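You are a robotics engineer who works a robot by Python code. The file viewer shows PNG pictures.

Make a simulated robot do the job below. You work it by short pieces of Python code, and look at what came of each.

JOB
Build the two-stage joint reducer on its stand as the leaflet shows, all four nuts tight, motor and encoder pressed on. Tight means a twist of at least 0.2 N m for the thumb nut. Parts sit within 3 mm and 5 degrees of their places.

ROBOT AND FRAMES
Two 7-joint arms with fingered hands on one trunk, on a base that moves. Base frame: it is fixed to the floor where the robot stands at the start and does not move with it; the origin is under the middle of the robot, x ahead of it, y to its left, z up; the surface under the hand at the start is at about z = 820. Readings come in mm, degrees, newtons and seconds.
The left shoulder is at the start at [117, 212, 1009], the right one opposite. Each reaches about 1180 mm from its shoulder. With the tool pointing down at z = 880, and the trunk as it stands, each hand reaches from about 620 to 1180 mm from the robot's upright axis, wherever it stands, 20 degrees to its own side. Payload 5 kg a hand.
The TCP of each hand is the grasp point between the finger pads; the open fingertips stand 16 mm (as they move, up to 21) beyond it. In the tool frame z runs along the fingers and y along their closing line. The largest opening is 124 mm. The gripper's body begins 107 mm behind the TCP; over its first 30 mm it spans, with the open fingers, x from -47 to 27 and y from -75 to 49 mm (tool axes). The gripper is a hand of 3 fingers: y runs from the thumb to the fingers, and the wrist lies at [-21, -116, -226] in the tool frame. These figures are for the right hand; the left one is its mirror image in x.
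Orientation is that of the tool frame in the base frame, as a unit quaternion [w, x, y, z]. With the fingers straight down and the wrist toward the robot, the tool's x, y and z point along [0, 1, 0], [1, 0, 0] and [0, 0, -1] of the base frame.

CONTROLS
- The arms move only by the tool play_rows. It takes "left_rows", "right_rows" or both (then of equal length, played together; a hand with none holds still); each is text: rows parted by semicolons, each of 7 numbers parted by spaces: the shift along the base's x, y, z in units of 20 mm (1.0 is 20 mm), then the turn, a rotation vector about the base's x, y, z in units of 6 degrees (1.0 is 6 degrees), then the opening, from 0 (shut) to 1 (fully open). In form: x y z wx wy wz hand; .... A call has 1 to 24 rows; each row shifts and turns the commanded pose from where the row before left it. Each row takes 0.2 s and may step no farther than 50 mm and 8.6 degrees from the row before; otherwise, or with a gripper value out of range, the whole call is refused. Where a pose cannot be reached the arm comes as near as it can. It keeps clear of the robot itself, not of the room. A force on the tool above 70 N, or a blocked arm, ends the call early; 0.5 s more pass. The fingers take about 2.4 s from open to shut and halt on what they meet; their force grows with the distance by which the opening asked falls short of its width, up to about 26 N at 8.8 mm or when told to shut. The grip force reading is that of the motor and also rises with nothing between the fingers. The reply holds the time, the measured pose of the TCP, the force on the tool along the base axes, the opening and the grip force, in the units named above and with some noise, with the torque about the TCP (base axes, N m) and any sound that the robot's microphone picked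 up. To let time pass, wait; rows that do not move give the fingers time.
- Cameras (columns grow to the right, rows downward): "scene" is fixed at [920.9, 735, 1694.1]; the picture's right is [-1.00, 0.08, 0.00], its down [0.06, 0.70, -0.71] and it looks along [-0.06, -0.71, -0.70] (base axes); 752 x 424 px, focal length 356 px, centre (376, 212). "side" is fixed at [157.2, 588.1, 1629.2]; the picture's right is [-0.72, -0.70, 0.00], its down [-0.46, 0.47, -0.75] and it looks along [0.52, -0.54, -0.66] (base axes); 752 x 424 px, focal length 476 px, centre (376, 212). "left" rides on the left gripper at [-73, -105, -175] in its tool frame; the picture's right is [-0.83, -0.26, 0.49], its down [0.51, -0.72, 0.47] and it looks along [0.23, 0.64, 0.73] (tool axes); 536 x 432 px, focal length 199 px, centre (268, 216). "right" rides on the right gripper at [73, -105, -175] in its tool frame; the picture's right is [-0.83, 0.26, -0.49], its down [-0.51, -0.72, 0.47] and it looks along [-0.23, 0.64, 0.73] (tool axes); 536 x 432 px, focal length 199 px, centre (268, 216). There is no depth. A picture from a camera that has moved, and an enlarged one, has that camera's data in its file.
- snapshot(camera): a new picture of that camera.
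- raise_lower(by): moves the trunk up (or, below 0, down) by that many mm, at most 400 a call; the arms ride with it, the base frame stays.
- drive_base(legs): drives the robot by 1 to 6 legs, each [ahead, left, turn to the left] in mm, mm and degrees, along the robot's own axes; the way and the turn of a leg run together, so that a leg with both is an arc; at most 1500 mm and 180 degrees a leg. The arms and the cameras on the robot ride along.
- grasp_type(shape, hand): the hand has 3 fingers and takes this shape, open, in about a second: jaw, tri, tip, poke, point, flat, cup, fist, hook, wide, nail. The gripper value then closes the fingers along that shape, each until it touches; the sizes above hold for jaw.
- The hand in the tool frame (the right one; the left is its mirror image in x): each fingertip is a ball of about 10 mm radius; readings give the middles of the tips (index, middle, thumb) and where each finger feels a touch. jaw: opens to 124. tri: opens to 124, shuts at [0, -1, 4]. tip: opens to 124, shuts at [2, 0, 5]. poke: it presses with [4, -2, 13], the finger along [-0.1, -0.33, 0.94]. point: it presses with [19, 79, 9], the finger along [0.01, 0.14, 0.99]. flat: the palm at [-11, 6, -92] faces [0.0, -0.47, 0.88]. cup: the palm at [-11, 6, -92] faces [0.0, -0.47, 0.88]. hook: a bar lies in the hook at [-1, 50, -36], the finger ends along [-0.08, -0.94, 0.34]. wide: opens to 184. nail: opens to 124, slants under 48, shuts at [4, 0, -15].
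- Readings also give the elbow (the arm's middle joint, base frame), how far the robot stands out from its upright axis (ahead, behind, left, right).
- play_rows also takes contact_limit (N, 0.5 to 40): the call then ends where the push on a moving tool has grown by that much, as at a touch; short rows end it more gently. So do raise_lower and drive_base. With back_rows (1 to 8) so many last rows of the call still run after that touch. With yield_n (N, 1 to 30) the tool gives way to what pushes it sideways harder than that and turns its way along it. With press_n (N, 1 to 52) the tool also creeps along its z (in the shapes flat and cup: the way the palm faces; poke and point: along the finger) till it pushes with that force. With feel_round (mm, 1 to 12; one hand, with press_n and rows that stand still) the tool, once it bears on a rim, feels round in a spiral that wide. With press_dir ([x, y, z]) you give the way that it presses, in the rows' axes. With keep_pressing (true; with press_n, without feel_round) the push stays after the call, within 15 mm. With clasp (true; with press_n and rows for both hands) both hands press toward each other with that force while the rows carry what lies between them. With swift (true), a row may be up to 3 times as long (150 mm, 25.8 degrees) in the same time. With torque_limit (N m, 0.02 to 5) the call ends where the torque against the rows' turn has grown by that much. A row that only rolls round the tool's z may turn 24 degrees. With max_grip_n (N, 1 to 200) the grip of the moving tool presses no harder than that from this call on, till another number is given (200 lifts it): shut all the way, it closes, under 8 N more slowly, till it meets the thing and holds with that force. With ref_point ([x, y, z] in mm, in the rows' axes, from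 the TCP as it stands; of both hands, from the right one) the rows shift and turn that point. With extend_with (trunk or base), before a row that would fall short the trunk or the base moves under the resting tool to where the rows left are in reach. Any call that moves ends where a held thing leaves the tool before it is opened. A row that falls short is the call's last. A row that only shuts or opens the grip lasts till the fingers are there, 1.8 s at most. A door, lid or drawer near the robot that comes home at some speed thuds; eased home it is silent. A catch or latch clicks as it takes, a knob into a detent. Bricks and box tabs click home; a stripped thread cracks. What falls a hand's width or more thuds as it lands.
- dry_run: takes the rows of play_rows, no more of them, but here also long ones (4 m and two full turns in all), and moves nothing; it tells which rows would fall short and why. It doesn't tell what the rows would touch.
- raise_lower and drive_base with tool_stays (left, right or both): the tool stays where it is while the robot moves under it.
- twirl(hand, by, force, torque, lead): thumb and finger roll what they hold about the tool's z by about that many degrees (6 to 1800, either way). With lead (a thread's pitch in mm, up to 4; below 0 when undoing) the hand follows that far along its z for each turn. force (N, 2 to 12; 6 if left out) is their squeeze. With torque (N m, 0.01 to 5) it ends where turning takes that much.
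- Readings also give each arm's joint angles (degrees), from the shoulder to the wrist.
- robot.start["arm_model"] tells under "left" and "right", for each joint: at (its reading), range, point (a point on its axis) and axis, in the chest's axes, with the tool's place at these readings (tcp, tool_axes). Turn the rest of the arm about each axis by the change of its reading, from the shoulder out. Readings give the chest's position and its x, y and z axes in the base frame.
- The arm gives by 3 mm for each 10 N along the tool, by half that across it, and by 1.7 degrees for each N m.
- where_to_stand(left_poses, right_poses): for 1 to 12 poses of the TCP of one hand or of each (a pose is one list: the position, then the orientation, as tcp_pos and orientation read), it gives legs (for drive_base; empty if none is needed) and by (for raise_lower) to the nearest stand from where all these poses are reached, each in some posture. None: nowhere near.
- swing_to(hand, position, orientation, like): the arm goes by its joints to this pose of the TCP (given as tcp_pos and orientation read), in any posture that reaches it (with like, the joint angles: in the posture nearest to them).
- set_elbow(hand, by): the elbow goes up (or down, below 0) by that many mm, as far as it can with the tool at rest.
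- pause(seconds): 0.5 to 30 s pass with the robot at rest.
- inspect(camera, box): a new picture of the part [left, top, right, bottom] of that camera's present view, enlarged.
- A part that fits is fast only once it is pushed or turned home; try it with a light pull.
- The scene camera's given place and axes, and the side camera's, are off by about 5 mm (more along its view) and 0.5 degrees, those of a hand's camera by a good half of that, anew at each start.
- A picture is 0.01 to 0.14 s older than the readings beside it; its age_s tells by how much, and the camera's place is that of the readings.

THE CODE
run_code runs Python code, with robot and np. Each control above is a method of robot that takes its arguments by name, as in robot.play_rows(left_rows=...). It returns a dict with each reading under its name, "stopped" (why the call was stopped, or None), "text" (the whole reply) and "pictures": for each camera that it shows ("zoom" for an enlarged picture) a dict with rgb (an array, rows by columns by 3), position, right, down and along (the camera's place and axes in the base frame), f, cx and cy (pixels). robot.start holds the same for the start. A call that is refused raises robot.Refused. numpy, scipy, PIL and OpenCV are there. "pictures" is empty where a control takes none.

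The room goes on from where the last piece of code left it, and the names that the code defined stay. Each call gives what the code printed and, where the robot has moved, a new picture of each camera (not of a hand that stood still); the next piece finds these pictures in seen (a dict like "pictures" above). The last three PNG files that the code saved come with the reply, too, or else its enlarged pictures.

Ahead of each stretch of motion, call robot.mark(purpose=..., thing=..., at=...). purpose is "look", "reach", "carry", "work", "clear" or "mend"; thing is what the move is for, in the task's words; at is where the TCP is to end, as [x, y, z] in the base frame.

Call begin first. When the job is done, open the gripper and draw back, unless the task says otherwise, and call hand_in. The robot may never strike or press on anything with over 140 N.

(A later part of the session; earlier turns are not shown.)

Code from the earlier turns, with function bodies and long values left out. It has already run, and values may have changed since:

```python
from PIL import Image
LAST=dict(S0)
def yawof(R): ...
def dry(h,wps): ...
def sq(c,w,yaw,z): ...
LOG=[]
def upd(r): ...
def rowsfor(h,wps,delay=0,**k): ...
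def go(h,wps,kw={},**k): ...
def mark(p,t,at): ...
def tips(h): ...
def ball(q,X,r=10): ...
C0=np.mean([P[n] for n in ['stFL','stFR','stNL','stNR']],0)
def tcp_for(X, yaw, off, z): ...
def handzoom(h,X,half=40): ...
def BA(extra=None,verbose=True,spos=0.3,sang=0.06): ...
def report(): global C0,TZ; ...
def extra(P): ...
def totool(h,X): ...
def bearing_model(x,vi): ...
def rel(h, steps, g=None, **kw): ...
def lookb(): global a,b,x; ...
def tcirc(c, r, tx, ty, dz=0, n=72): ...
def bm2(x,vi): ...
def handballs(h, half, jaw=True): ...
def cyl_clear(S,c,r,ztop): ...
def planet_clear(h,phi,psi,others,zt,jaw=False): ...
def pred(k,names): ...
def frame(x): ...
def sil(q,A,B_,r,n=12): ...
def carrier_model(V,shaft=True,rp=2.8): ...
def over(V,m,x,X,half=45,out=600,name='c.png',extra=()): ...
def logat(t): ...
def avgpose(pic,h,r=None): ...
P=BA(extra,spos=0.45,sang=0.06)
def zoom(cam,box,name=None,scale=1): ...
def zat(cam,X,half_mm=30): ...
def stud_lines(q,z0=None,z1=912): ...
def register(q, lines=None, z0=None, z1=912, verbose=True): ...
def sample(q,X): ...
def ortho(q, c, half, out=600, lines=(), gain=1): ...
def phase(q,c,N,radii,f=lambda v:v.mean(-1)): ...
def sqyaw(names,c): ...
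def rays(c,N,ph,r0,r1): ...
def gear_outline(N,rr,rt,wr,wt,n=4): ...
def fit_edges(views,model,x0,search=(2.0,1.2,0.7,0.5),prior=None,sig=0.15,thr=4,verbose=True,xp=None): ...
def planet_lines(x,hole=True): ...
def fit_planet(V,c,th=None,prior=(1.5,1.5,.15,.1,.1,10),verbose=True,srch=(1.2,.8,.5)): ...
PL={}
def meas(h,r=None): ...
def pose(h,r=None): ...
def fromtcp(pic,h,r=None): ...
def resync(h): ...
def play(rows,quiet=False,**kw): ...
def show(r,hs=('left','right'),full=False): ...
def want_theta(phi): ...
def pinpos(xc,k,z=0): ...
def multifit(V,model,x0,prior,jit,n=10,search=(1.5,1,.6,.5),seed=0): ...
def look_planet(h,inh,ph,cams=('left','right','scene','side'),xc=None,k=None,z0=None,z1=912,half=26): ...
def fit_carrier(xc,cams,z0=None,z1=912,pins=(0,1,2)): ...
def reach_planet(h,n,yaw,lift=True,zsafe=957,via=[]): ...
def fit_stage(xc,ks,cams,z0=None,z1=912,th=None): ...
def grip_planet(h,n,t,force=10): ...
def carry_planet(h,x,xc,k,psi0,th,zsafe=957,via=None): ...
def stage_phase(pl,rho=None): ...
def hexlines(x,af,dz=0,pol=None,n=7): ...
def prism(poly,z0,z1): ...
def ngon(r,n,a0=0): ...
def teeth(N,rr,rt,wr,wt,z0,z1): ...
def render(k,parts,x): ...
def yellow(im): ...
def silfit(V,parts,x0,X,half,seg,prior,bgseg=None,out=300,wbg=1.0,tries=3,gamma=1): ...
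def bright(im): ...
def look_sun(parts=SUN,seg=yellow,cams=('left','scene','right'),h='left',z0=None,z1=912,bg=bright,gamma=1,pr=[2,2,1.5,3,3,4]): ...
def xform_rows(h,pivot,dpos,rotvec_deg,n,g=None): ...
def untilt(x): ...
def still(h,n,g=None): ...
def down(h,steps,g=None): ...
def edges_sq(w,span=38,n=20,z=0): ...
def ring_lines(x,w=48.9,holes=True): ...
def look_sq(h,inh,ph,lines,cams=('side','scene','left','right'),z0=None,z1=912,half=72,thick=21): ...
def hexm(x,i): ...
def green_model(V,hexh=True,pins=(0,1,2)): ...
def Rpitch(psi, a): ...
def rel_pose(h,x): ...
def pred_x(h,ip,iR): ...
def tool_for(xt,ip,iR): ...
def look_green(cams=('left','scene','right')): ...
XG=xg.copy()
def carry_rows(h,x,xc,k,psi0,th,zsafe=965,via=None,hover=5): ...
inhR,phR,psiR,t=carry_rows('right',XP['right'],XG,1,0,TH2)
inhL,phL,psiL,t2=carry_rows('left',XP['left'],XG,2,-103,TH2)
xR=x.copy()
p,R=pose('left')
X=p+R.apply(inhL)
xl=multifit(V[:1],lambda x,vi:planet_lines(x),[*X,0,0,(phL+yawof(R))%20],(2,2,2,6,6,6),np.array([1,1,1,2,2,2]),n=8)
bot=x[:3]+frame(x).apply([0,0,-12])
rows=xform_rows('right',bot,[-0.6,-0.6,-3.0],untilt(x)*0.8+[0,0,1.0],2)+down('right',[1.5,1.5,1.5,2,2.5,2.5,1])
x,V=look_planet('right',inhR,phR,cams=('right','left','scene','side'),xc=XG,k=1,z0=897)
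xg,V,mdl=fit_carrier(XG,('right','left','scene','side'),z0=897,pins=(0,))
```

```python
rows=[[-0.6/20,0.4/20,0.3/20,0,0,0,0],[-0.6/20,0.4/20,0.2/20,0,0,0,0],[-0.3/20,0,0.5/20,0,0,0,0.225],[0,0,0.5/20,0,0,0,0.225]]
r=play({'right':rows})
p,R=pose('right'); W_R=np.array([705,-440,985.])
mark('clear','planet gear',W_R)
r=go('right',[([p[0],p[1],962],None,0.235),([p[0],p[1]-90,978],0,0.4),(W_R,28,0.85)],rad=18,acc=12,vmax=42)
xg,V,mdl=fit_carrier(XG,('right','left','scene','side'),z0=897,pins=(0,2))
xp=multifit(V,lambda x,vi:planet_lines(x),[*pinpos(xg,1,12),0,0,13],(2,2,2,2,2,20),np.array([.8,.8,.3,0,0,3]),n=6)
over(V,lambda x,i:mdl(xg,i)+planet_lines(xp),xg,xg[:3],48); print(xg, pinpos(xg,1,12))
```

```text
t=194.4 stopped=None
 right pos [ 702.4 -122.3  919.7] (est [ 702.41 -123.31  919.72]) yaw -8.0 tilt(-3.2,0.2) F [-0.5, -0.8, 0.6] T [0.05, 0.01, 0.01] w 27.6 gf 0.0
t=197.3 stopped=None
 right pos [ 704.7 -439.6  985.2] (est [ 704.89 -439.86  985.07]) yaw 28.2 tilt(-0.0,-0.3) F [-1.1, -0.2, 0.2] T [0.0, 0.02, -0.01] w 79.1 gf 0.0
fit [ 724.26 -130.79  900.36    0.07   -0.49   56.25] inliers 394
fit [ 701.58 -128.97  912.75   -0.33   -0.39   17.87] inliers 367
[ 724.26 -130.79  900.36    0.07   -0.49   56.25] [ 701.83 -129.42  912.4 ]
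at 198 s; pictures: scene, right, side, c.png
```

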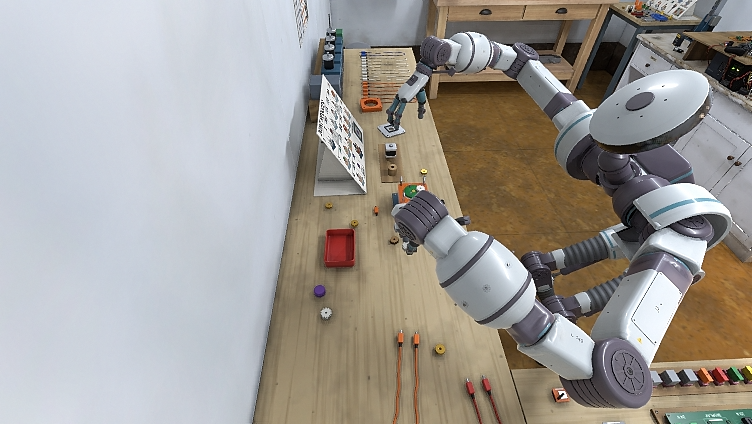

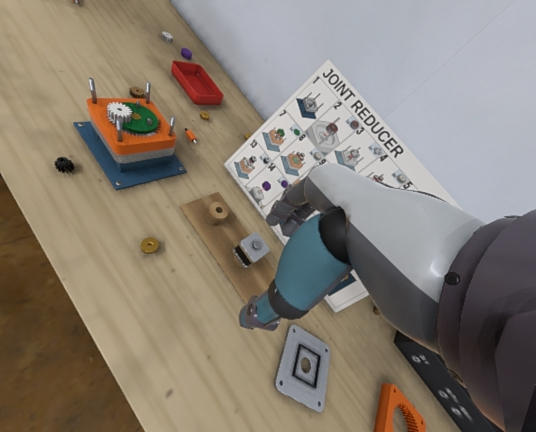

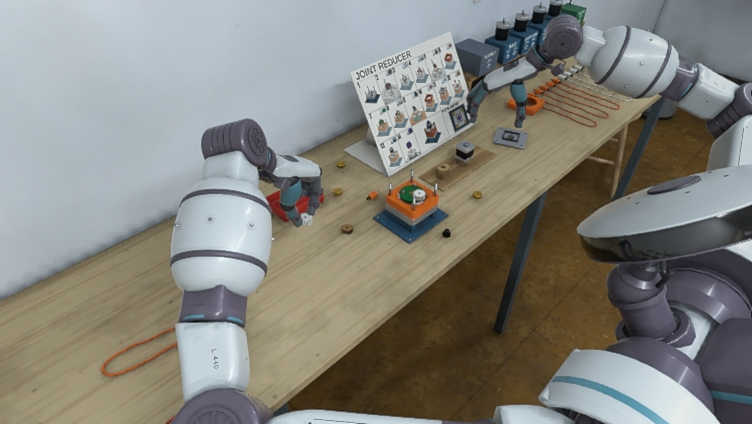

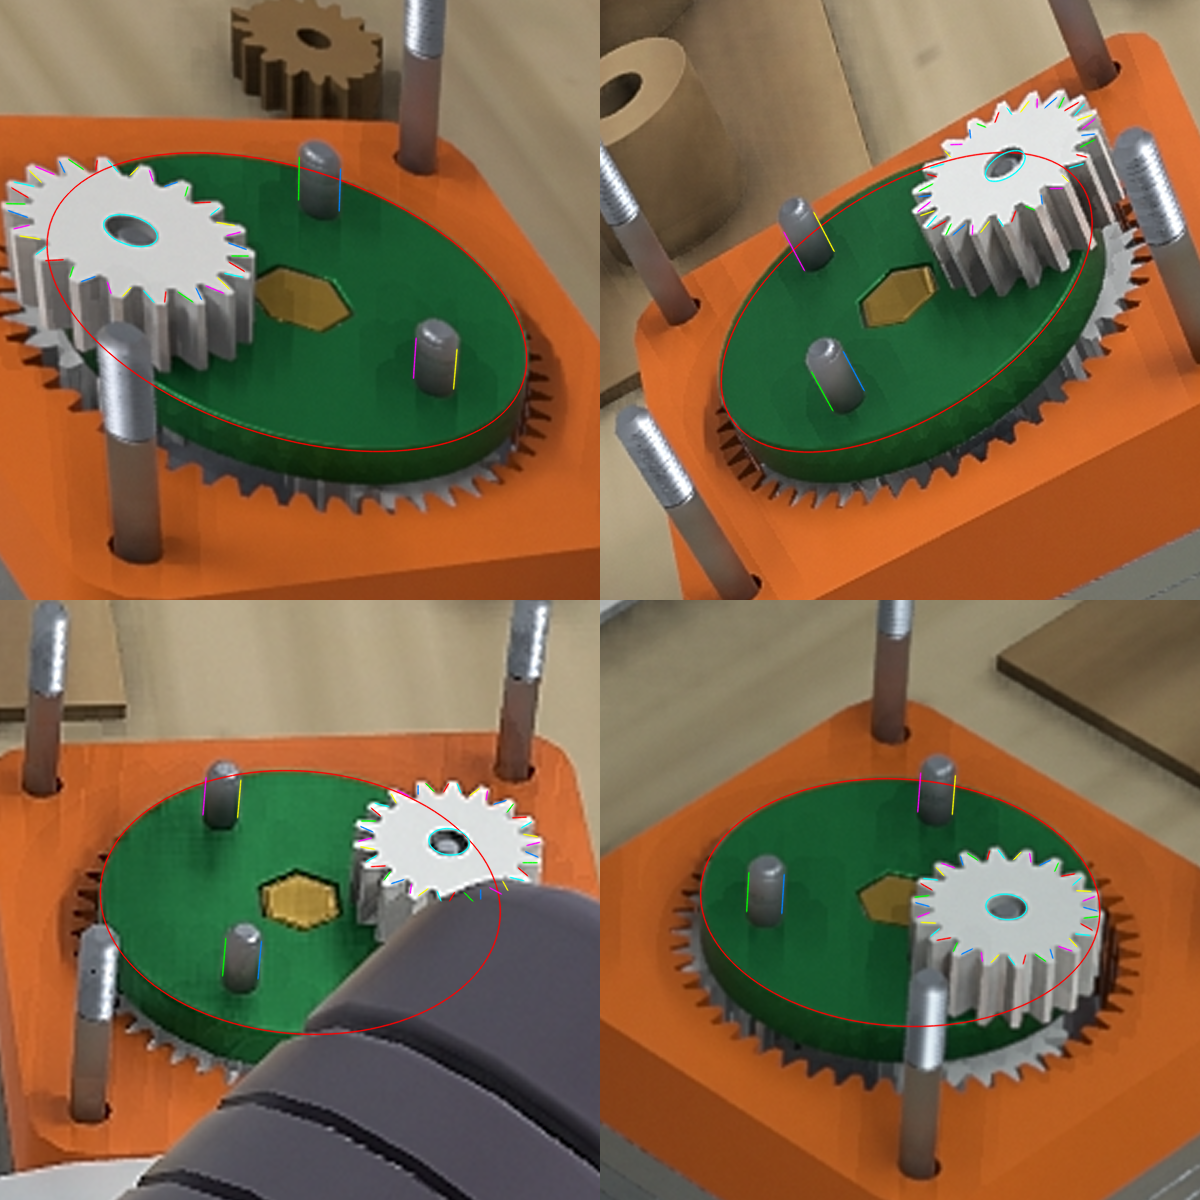

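```python
XG=xg.copy(); XG[2]=900.3; XG[3:5]=0; TH2=want_theta(XG[5])
p,R=pose('left'); X=p+R.apply(inhL)
xl=multifit([zat('left',X,35)],lambda x,vi:planet_lines(x),[*X,0,0,(phL+yawof(R))%20],(2,2,.3,6,6,6),np.array([1,1,0,2,2,2]),n=8)
inhL=totool('left',xl[:3]); phL=xl[5]-yawof(R); print(inhL,xl,LAST['left_touch'])
psi=-103+((TH2-phL+103+10)%20-10); pin=pinpos(XG,2,11); t=tcp_for(pin,psi,inhL[:2],pin[2]+5+12+inhL[2]); print(psi,t)
mark('carry','planet gear',t-[0,0,15])
rows=rowsfor('left',[([t[0],t[1],962],psi),(t,psi)],rad=20,vend=3,vmax=40,acc=12)+still('left',2)
r=play({'left':rows})
x,V=look_planet('left',inhL,phL,cams=('left','right','scene','side'),xc=XG,k=2,z0=897); print(x)
```

```text
fit [788.08 149.02 959.89  -0.85   0.72   4.37] inliers 109
[-2.14  0.11  5.61] [788.08 149.02 959.89  -0.85   0.72   4.37] [[-2.3, 12.0, 6.6], None, [-1.1, -12.0, 7.4]]
-93.5038147867006 [ 736.36 -150.99  933.91]
t=200.5 stopped=None
 left pos [ 736.8 -152.2  933.6] (est [ 736.51 -151.41  933.8 ]) yaw -93.7 tilt(0.1,0.1) F [0.1, 0.3, -0.6] T [-0.01, 0.01, -0.02] w 21.1 gf 10.2
  left_mean force: [-0.34, -0.26, 0.53]
  left_touch: [[-1.7, 13.1, 6.9], None, [-0.6, -13.0, 7.5]]
reg left [-1.12  0.03  0.  ]
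reg right [-0.85  0.29  0.  ]
fit [ 733.22 -150.16  928.17   -1.72    0.5    11.41] inliers 109
fit [ 733.47 -150.38  927.36    0.42   -0.57   10.93] inliers 232
in hand [-3.1  -0.83  6.44] bottom [ 733.39 -150.26  915.36]
pin [ 734.22 -150.97  911.3 ] delta [ 0.83 -0.7  -4.06]
[ 733.47 -150.38  927.36    0.42   -0.57   10.93]
at 201 s; pictures: scene, right, left, side, c.png
```

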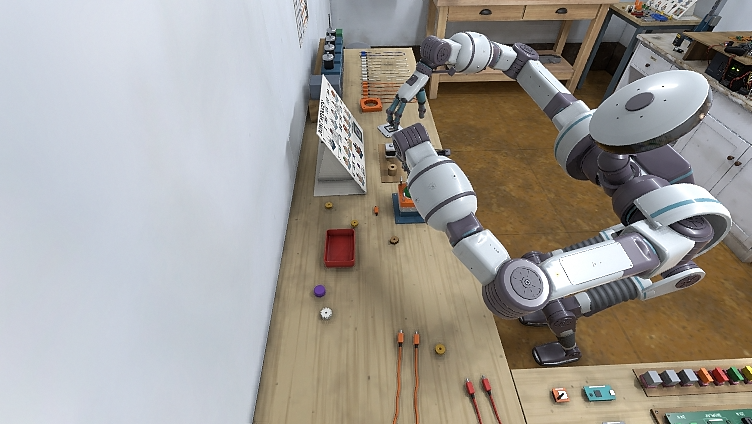

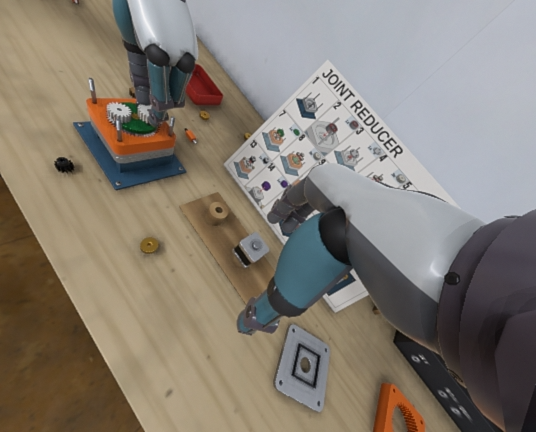

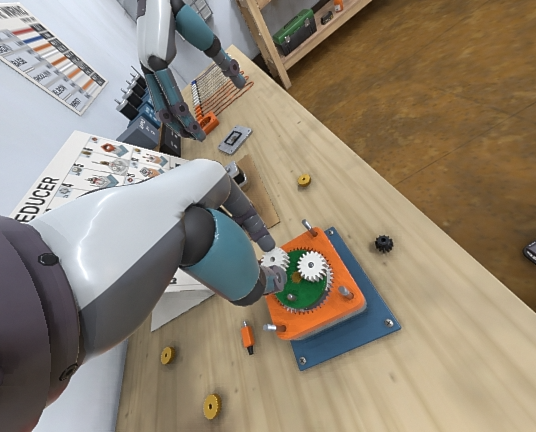

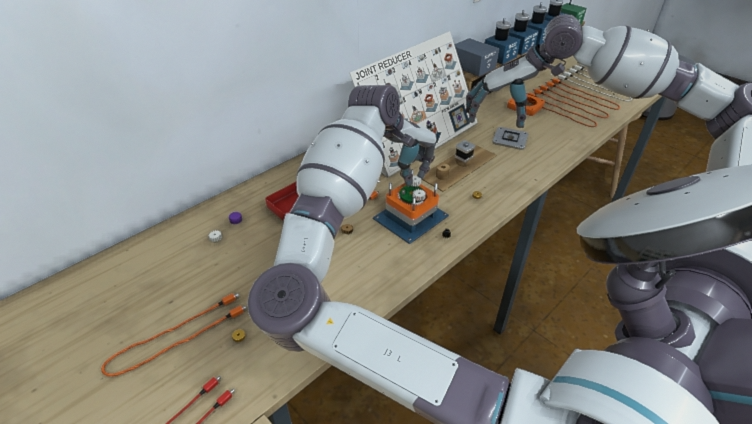

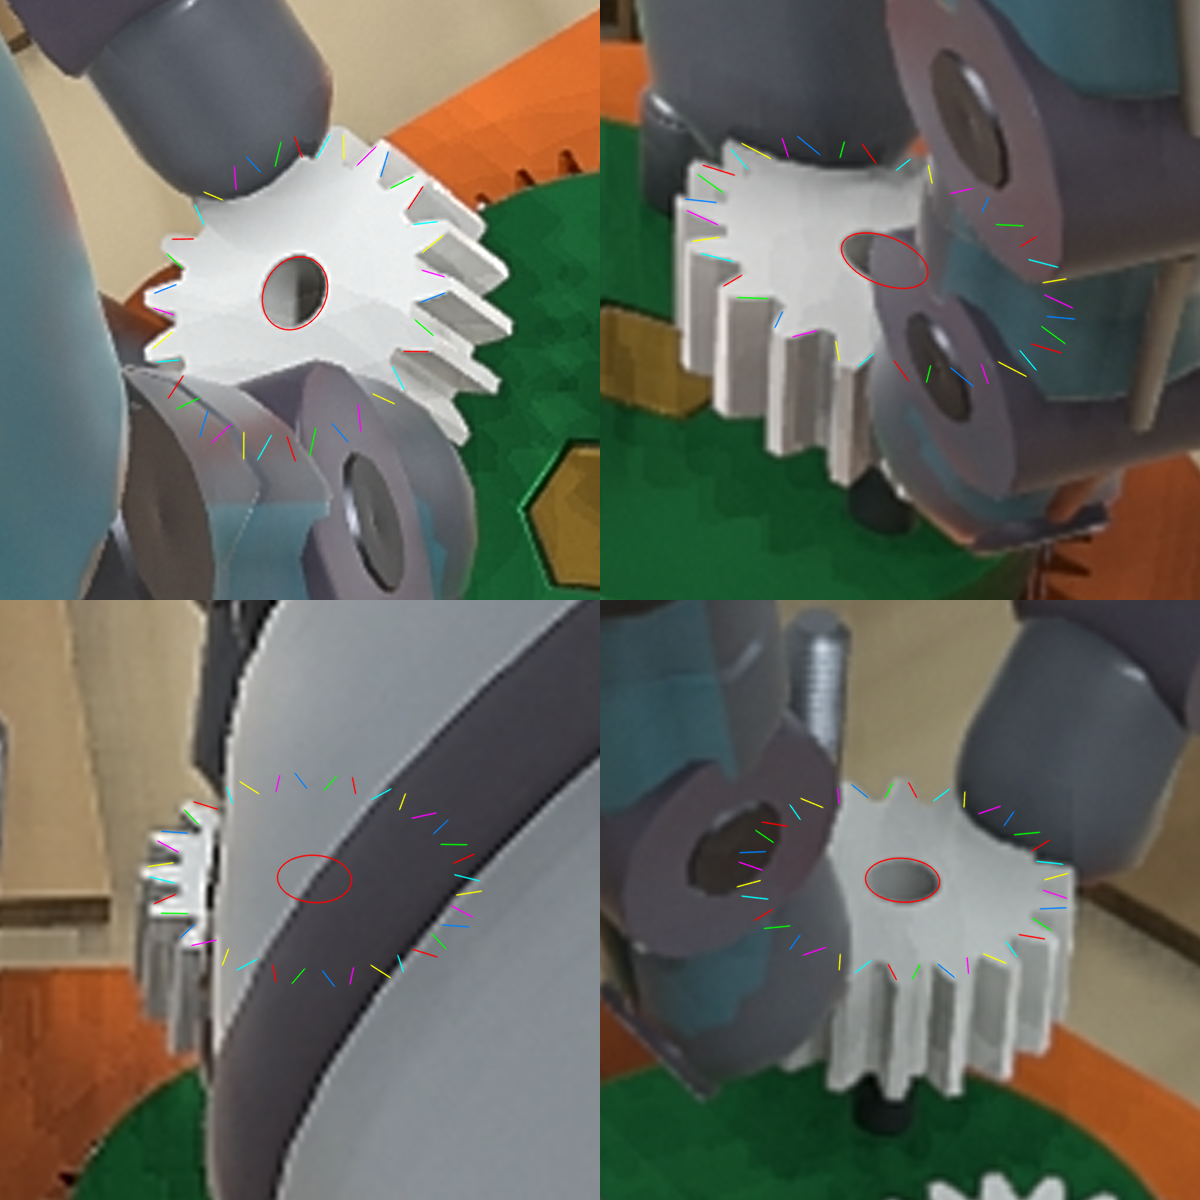

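```python
rows=[[0.6/20,-0.45/20,-1.5/20,0,0,0,0]]+down('left',[1.5,1.5,1.5,2])+[[-0.5/20,0.25/20,-2.5/20,0,0,0,0],[-0.5/20,0.25/20,-2.5/20,0,0,0,0]]+down('left',[1.0])
r=play({'left':rows},contact_limit=3)
x,V=look_planet('left',inhL,phL,cams=('left','right','side'),xc=XG,k=2,z0=897); print(x)
```

```text
t=202.4 stopped=None
 left pos [ 734.9 -150.5  918.7] (est [ 735.69 -151.06  919.42]) yaw -93.7 tilt(0.1,0.1) F [-0.2, -1.3, 1.1] T [0.04, 0.01, 0.01] w 21.2 gf 10.0
  left_touch: [[-1.9, 12.8, 6.7], None, [-1.5, -12.8, 6.7]]
reg left [-1.15 -0.07  0.  ]
reg right [-0.86  0.31  0.  ]
fit [ 731.53 -150.57  913.71  -16.23   -2.01   10.96] inliers 45
fit [ 731.63 -148.98  912.64   -0.71   -0.39   11.14] inliers 215
in hand [-4.19 -1.81  6.77] bottom [ 731.78 -148.9   900.64]
pin [ 734.22 -150.97  911.3 ] delta [ 2.43 -2.07 10.66]
[ 731.63 -148.98  912.64   -0.71   -0.39   11.14]
at 203 s; pictures: scene, left, side, c.png
```

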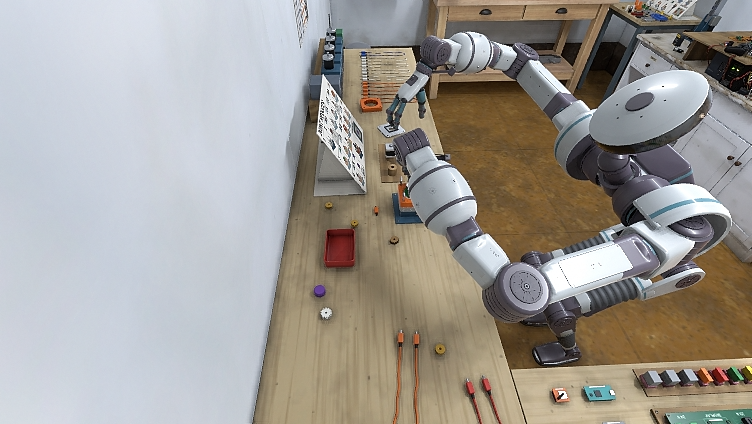

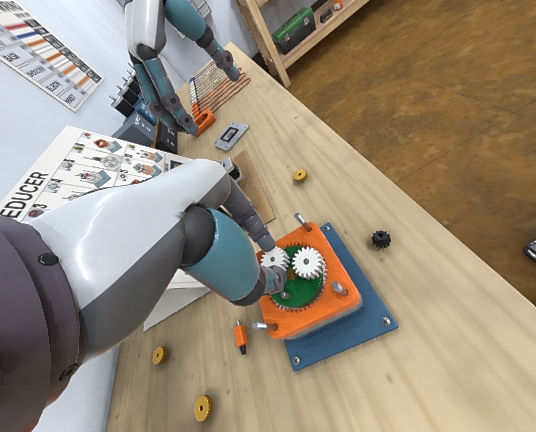

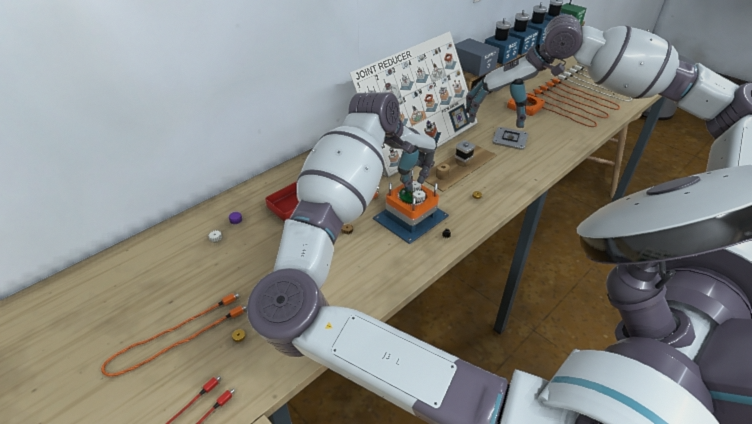

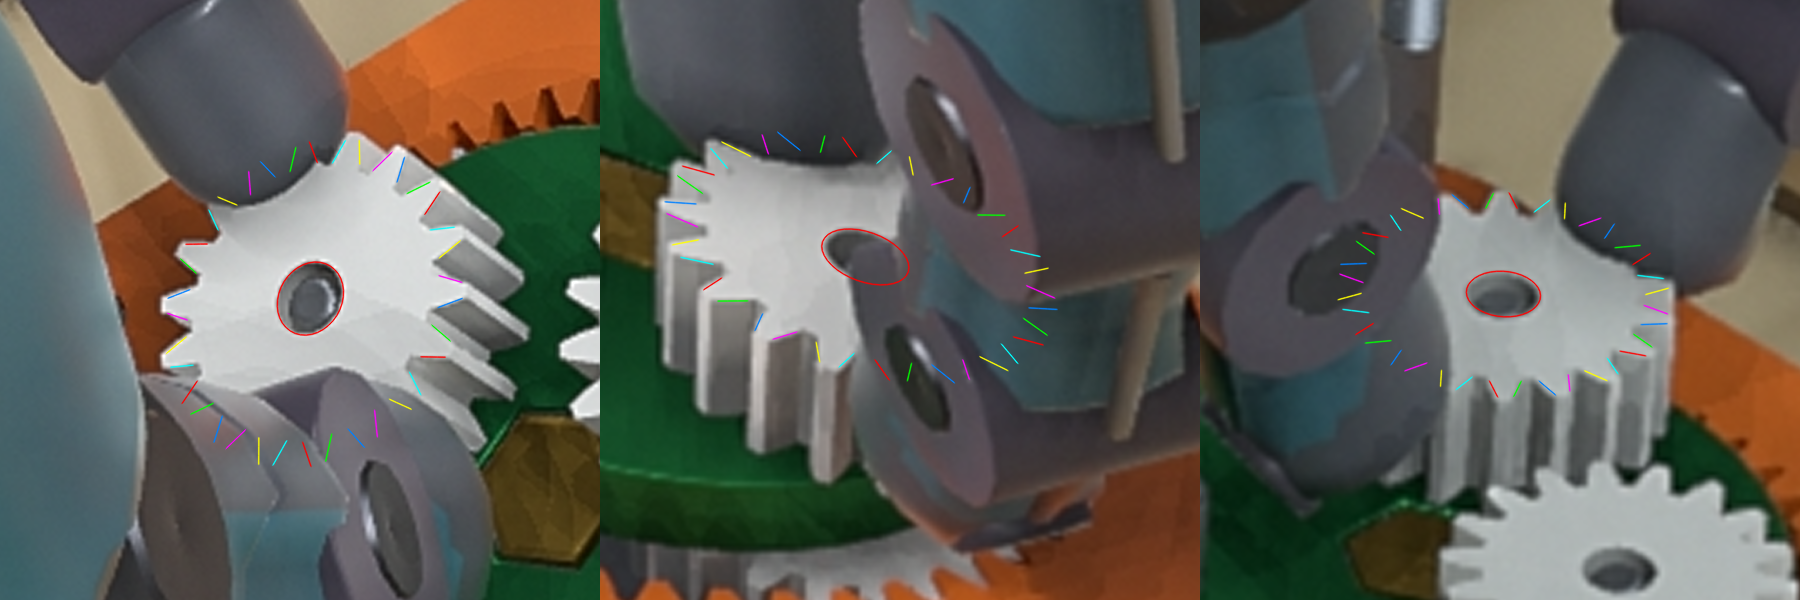

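```python
xg,V,mdl=fit_carrier(XG,('right','left','side'),z0=897,pins=(0,))
xp=multifit(V,lambda x,vi:planet_lines(x),[*pinpos(xg,1,12),0,0,17.9],(2,2,2,2,2,20),np.array([.8,.8,.3,0,0,3]),n=6)
over(V,lambda x,i:mdl(xg,i)+planet_lines(xp),xg,xg[:3],48); print(xg,xg[:2]-C0[:2], pinpos(xg,1,12),pinpos(xg,2,12))
```

```text
fit [ 723.68 -129.91  900.04   -1.32    1.47   57.19] inliers 157
fit [ 699.86 -126.61  912.83   -0.17   -0.6    16.56] inliers 413
[ 723.68 -129.91  900.04   -1.32    1.47   57.19] [0.59 0.39] [ 700.94 -128.5   911.49] [ 733.68 -149.61  912.79]
at 203 s; pictures: c.png
```

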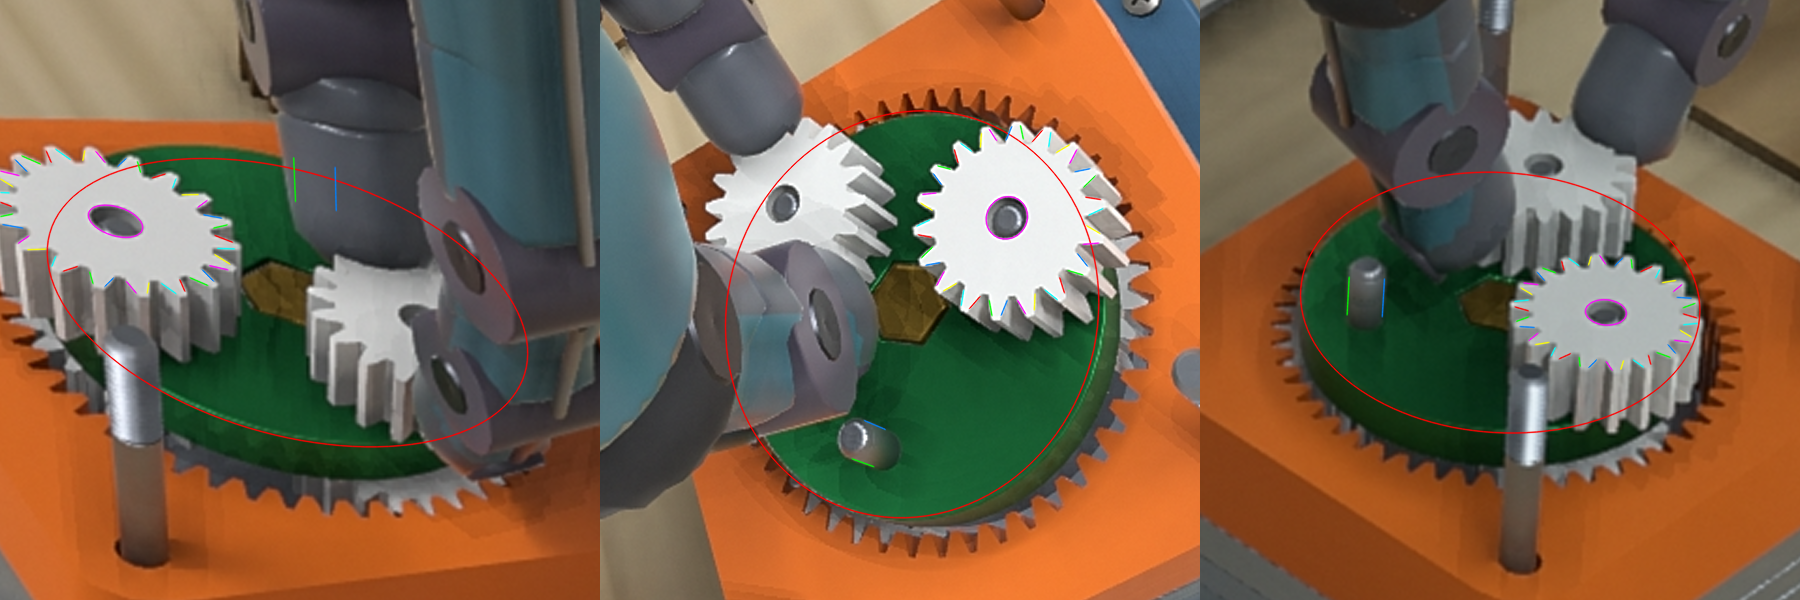

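```python
rows=[[0.3/20,-0.65/20,0,0,0,0,0],[0.3/20,-0.65/20,0,0,0,0,0],[0,0,0,0,0,0,0]]+[[0,0,0,0,0,0,0.27],[0,0,0.5/20,0,0,0,0.27]]
r=play({'left':rows})
def stage2(cams,ks,xc,th):
    V=[register(zat(c_,xc[:3]+[0,0,8],62),z0=897,verbose=False) for c_ in cams]
    out=[multifit(V,lambda x,vi:planet_lines(x),[*pinpos(xc,k,12.3),0,0,t_],(2,2,2,2,2,20),np.array([1,1,.3,0,0,3]),n=8) for k,t_ in zip(ks,th)]
    A=np.array([o[0]+1j*o[1] for o in out]); E=22.5*np.exp(2j*np.pi*np.array(ks)/3)
    rot=np.angle(((A-A.mean())*np.conj(E-E.mean())).sum()); c=A.mean()-E.mean()*np.exp(1j*rot)
    xg=np.array([c.real,c.imag,900.3,0,0,np.degrees(rot)]); print('carrier',xg,'off axis',xg[:2]-C0[:2])
    over(V,lambda x,i:sum([planet_lines(o) for o in out],[])+carrier_model(V,False)(xg,i),xg,xg[:3]+[0,0,6],48); return xg,out,V
xg,out,V=stage2(('left','right','side'),(1,2),np.array([723,-129.8,900.3,0,0,55]),(16.5,11))
```

```text
t=205.4 stopped=None
 left pos [ 736.4 -151.5  918.9] (est [ 736.33 -152.06  919.56]) yaw -93.7 tilt(0.1,0.1) F [-0.3, -0.5, 0.1] T [-0.03, -0.01, -0.04] w 34.9 gf 0.2
fit [ 700.19 -127.15  912.74   -0.27    0.     17.06] inliers 363
fit [ 732.75 -149.66  912.82   -0.46   -0.45   11.64] inliers 310
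carrier [ 722.87 -129.15  900.3     0.      0.     55.36] off axis [-0.22  1.15]
at 205 s; pictures: scene, left, side, c.png
```

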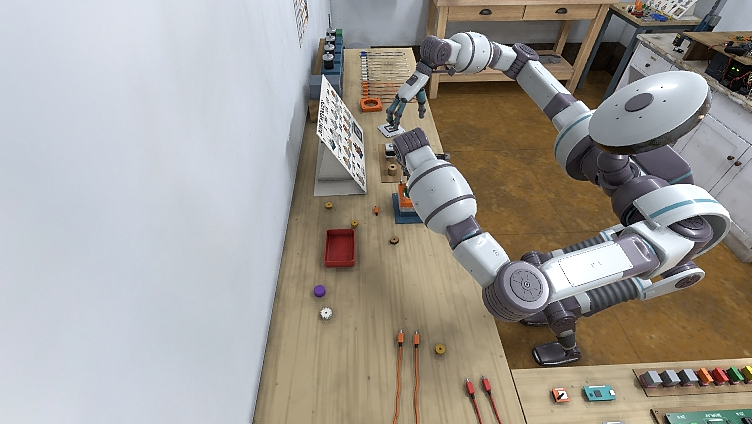

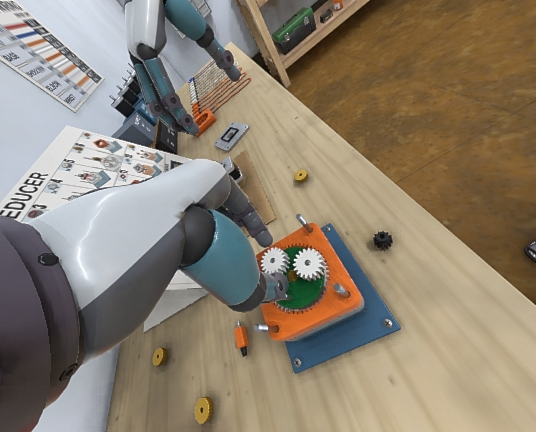

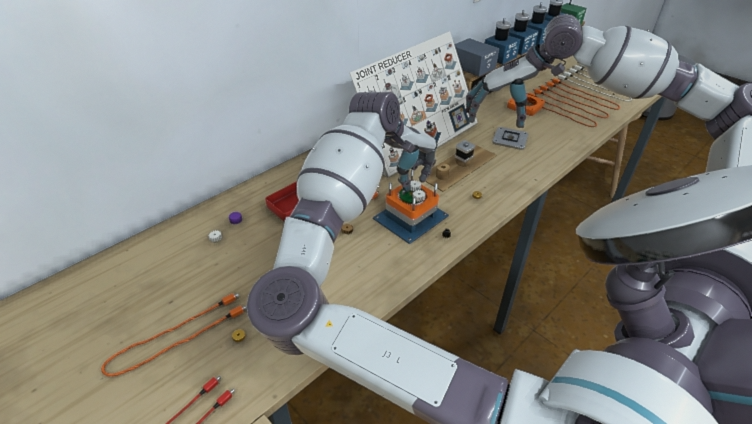

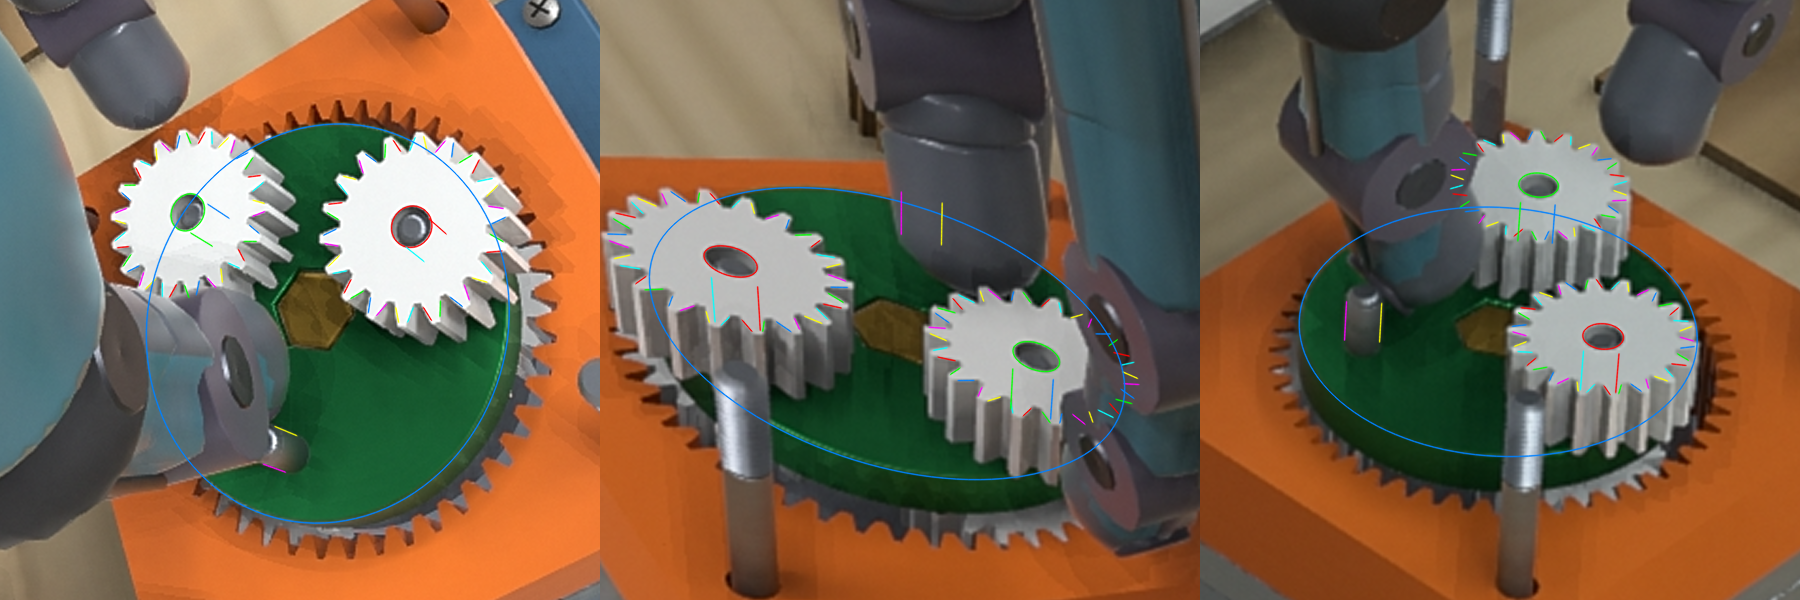

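```python
XG=xg.copy(); TH2=want_theta(XG[5]); print(TH2)
t=reach_planet('left','pA',-32.5,zsafe=962)
q=zat('left',PL['pA'][:3],35)
x=multifit([q],lambda x,vi:planet_lines(x),PL['pA'],(2,2,.2,3,3,8),np.array([1,1,0,1,1,3]),n=8); print('seen',totool('left',x[:3]))
```

```text
12.537793535456046
t=209.3 stopped=None
 left pos [1016.   258.3  837.5] (est [1015.63  258.47  838.09]) yaw -32.6 tilt(-0.2,0.0) F [-0.3, 0.1, 0.3] T [0.01, 0.04, 0.02] w 43.6 gf 0.0
[-1.03 -0.71  6.36]
fit [1014.51  257.43  831.93   -0.97    0.1     1.84] inliers 175
seen [-1.48 -0.37  6.16]
at 209 s; pictures: scene, left, side, 457_zoom.png
```

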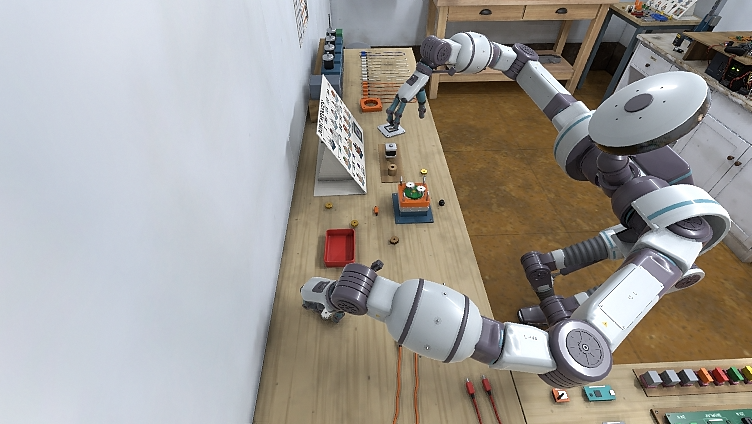

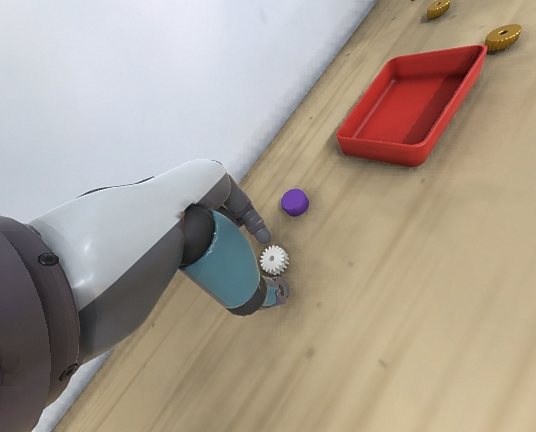

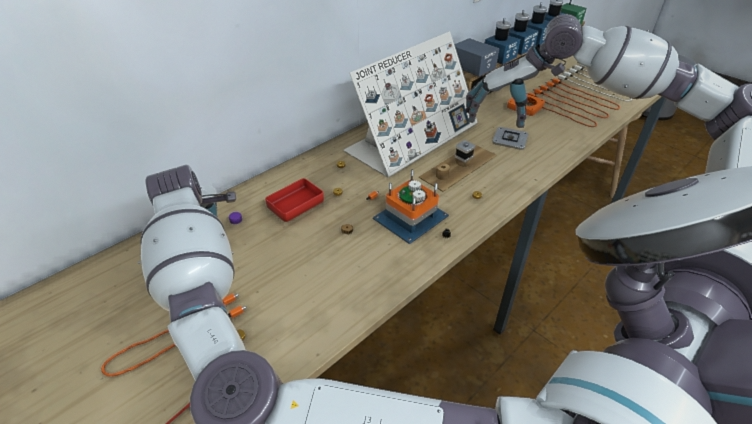

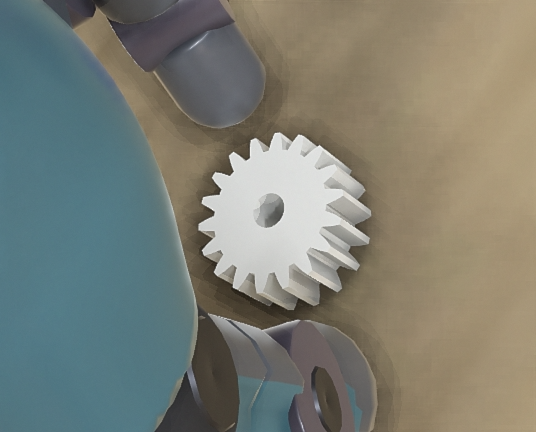

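```python
SAVEV={'enc':[zat('left',P['enc'],35)],'nut2':[zat('left',P['nut2'],30)],'nut3':[zat('left',P['nut3'],30)]}
xA=grip_planet('left','pA',t); Image.open('c.png').save('a.png')
xg,V,mdl=fit_carrier(XG,('right','scene','side'),z0=897,pins=(0,)); print(xg,pinpos(xg,0,11))
xg2,out,V=stage2(('right','scene','side'),(1,2),XG,(17,11.6)); print(pinpos(xg2,0,11))
```

```text
t=211.7 stopped=None
 left pos [1014.9  260.1  836.6] (est [1015.12  259.15  836.66]) yaw -32.6 tilt(-0.2,0.0) F [1.0, -0.5, 0.3] T [-0.01, -0.05, 0.03] w 24.1 gf 10.3
  left_mean force: [0.2, -0.12, 1.32]
  left_touch: [[-3.5, 12.7, 6.3], None, [-2.0, -13.2, 5.4]]
fit [1012.48  257.94  831.77   -1.12   -0.49   -0.03] inliers 121
in hand [-2.45 -1.56  4.9 ]
fit [ 722.64 -129.    900.27   -0.2    -0.28   54.91] inliers 265
[ 722.64 -129.    900.27   -0.2    -0.28   54.91] [ 735.53 -110.64  911.4 ]
fit [ 700.2  -126.95  912.64   -0.18    0.21   16.99] inliers 398
fit [ 732.8  -149.45  912.66   -0.27    0.07   11.7 ] inliers 400
carrier [ 722.89 -128.94  900.3     0.      0.     55.39] off axis [-0.2   1.36]
[ 735.67 -110.42  911.3 ]
at 212 s; pictures: scene, left, side, a.png, c.png
```

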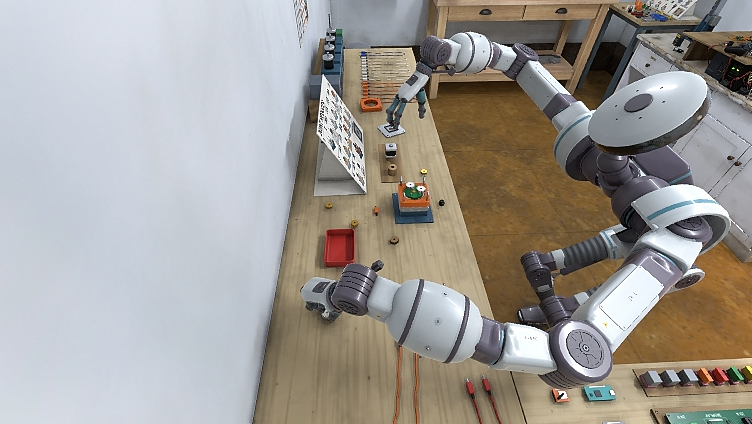

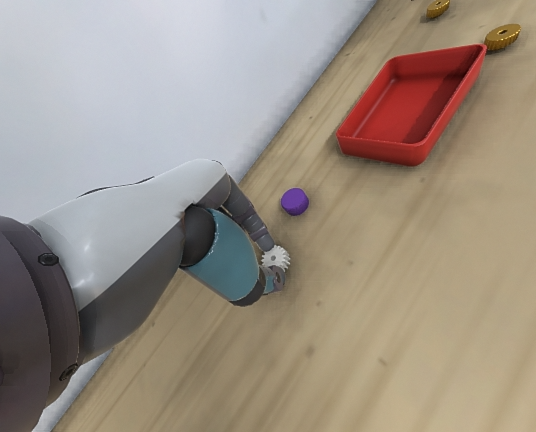

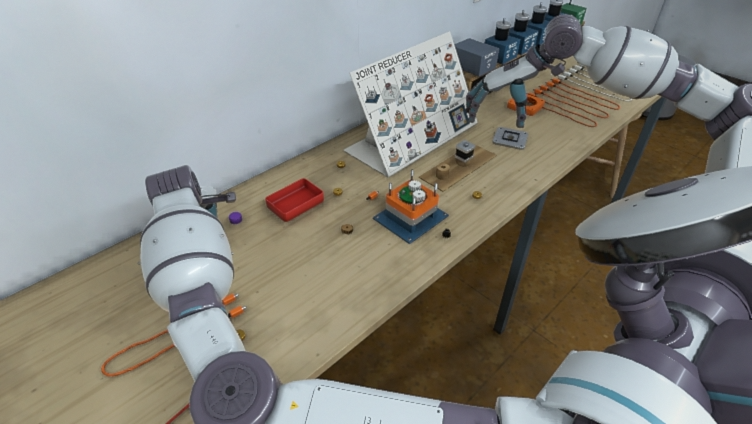

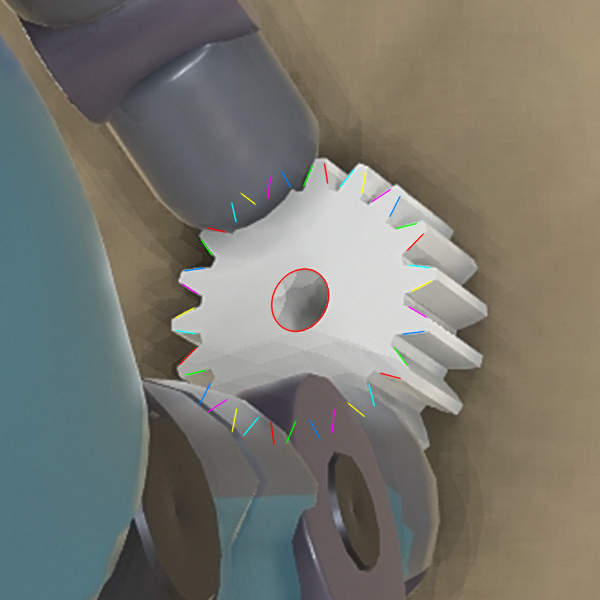

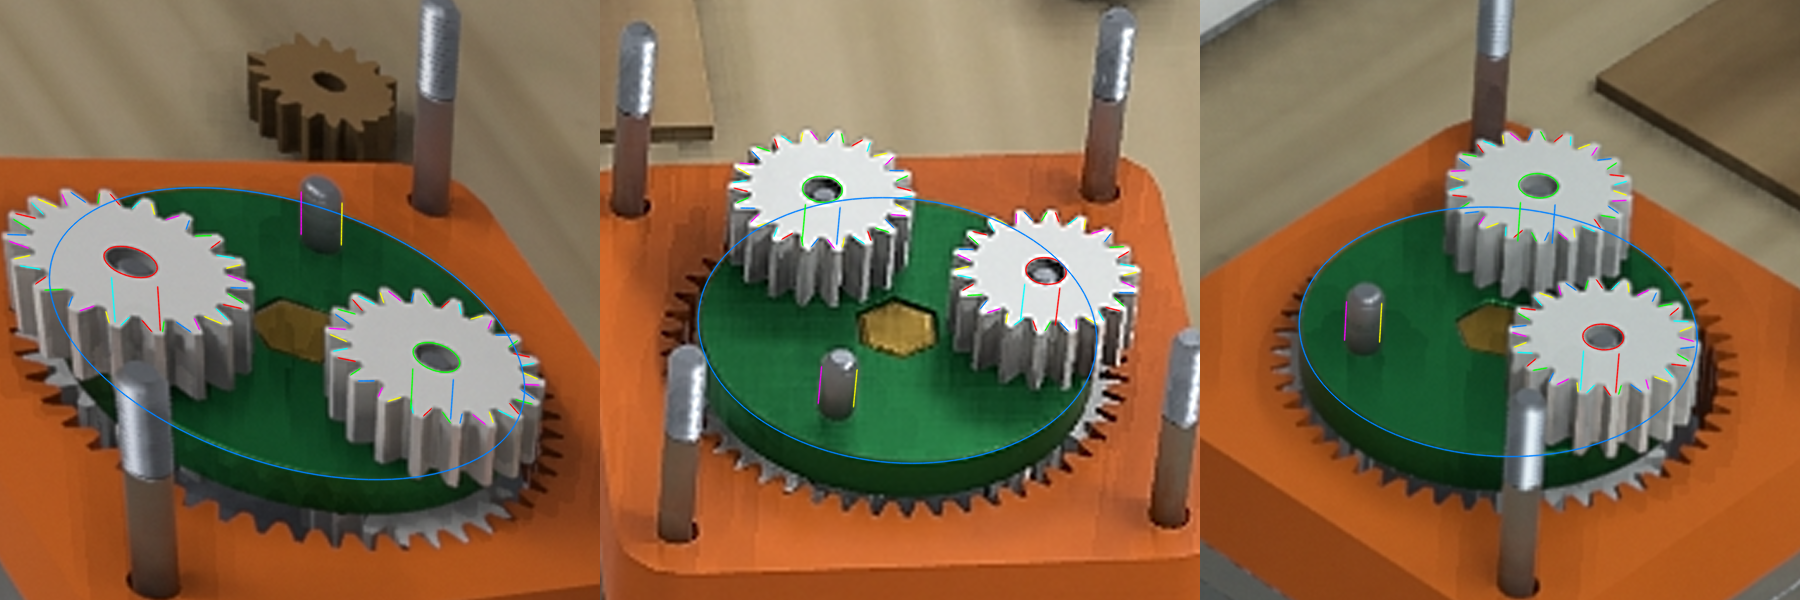

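```python
XG=(xg+xg2)/2; XG[2]=900.3; XG[3:5]=0
inhL,phL,psi,t=carry_rows('left',xA,XG,0,-42,TH2); phL-=1.5; psi=-41; inhL[0]-=0.3
t=tcp_for(pinpos(XG,0,11),psi,inhL[:2],t[2]); print(planet_clear('left',55.2,psi,[175.2,295.2],912.5))
mark('carry','planet gear',t-[0,0,15])
p,R=pose('left'); d=t[:2]-p[:2]; u=d/np.linalg.norm(d)
rows=rowsfor('left',[(p+[0,0,34],None),([*(t[:2]-u*140),968],psi+2),([t[0],t[1],962],psi),(t,psi)],rad=20,vend=3,vmax=40,acc=12)+still('left',2)
r=play({'left':rows})
x,V=look_planet('left',inhL,phL,cams=('left','right','scene','side'),xc=XG,k=0,z0=897); print(x)
```

```text
psi -41.51460518091891 t [ 738.41 -109.71  934.2 ] inh [-2.45 -1.56  5.9 ]
6.175463531833099
t=215.7 stopped=None
 left pos [ 738.5 -108.4  933.3] (est [ 738.57 -109.09  933.88]) yaw -41.0 tilt(-0.1,-0.3) F [-0.5, 0.0, 0.3] T [-0.01, 0.02, -0.01] w 24.3 gf 9.9
  left_mean force: [-0.24, -0.15, 0.11]
  left_touch: [[-2.9, 13.0, 5.9], None, [-2.3, -12.8, 7.3]]
reg left [-0.06  0.05 -0.  ]
reg right [-0.34 -0.1   0.  ]
fit [ 735.34 -111.21  928.1    -0.99   -0.13   11.39] inliers 131
fit [ 735.52 -111.04  928.02    0.13   -0.2    11.16] inliers 297
in hand [-3.46 -1.03  5.88] bottom [ 735.49 -110.99  916.02]
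pin [ 735.62 -110.5   911.3 ] delta [ 0.13  0.49 -4.72]
[ 735.52 -111.04  928.02    0.13   -0.2    11.16]
at 216 s; pictures: scene, left, side, c.png
```

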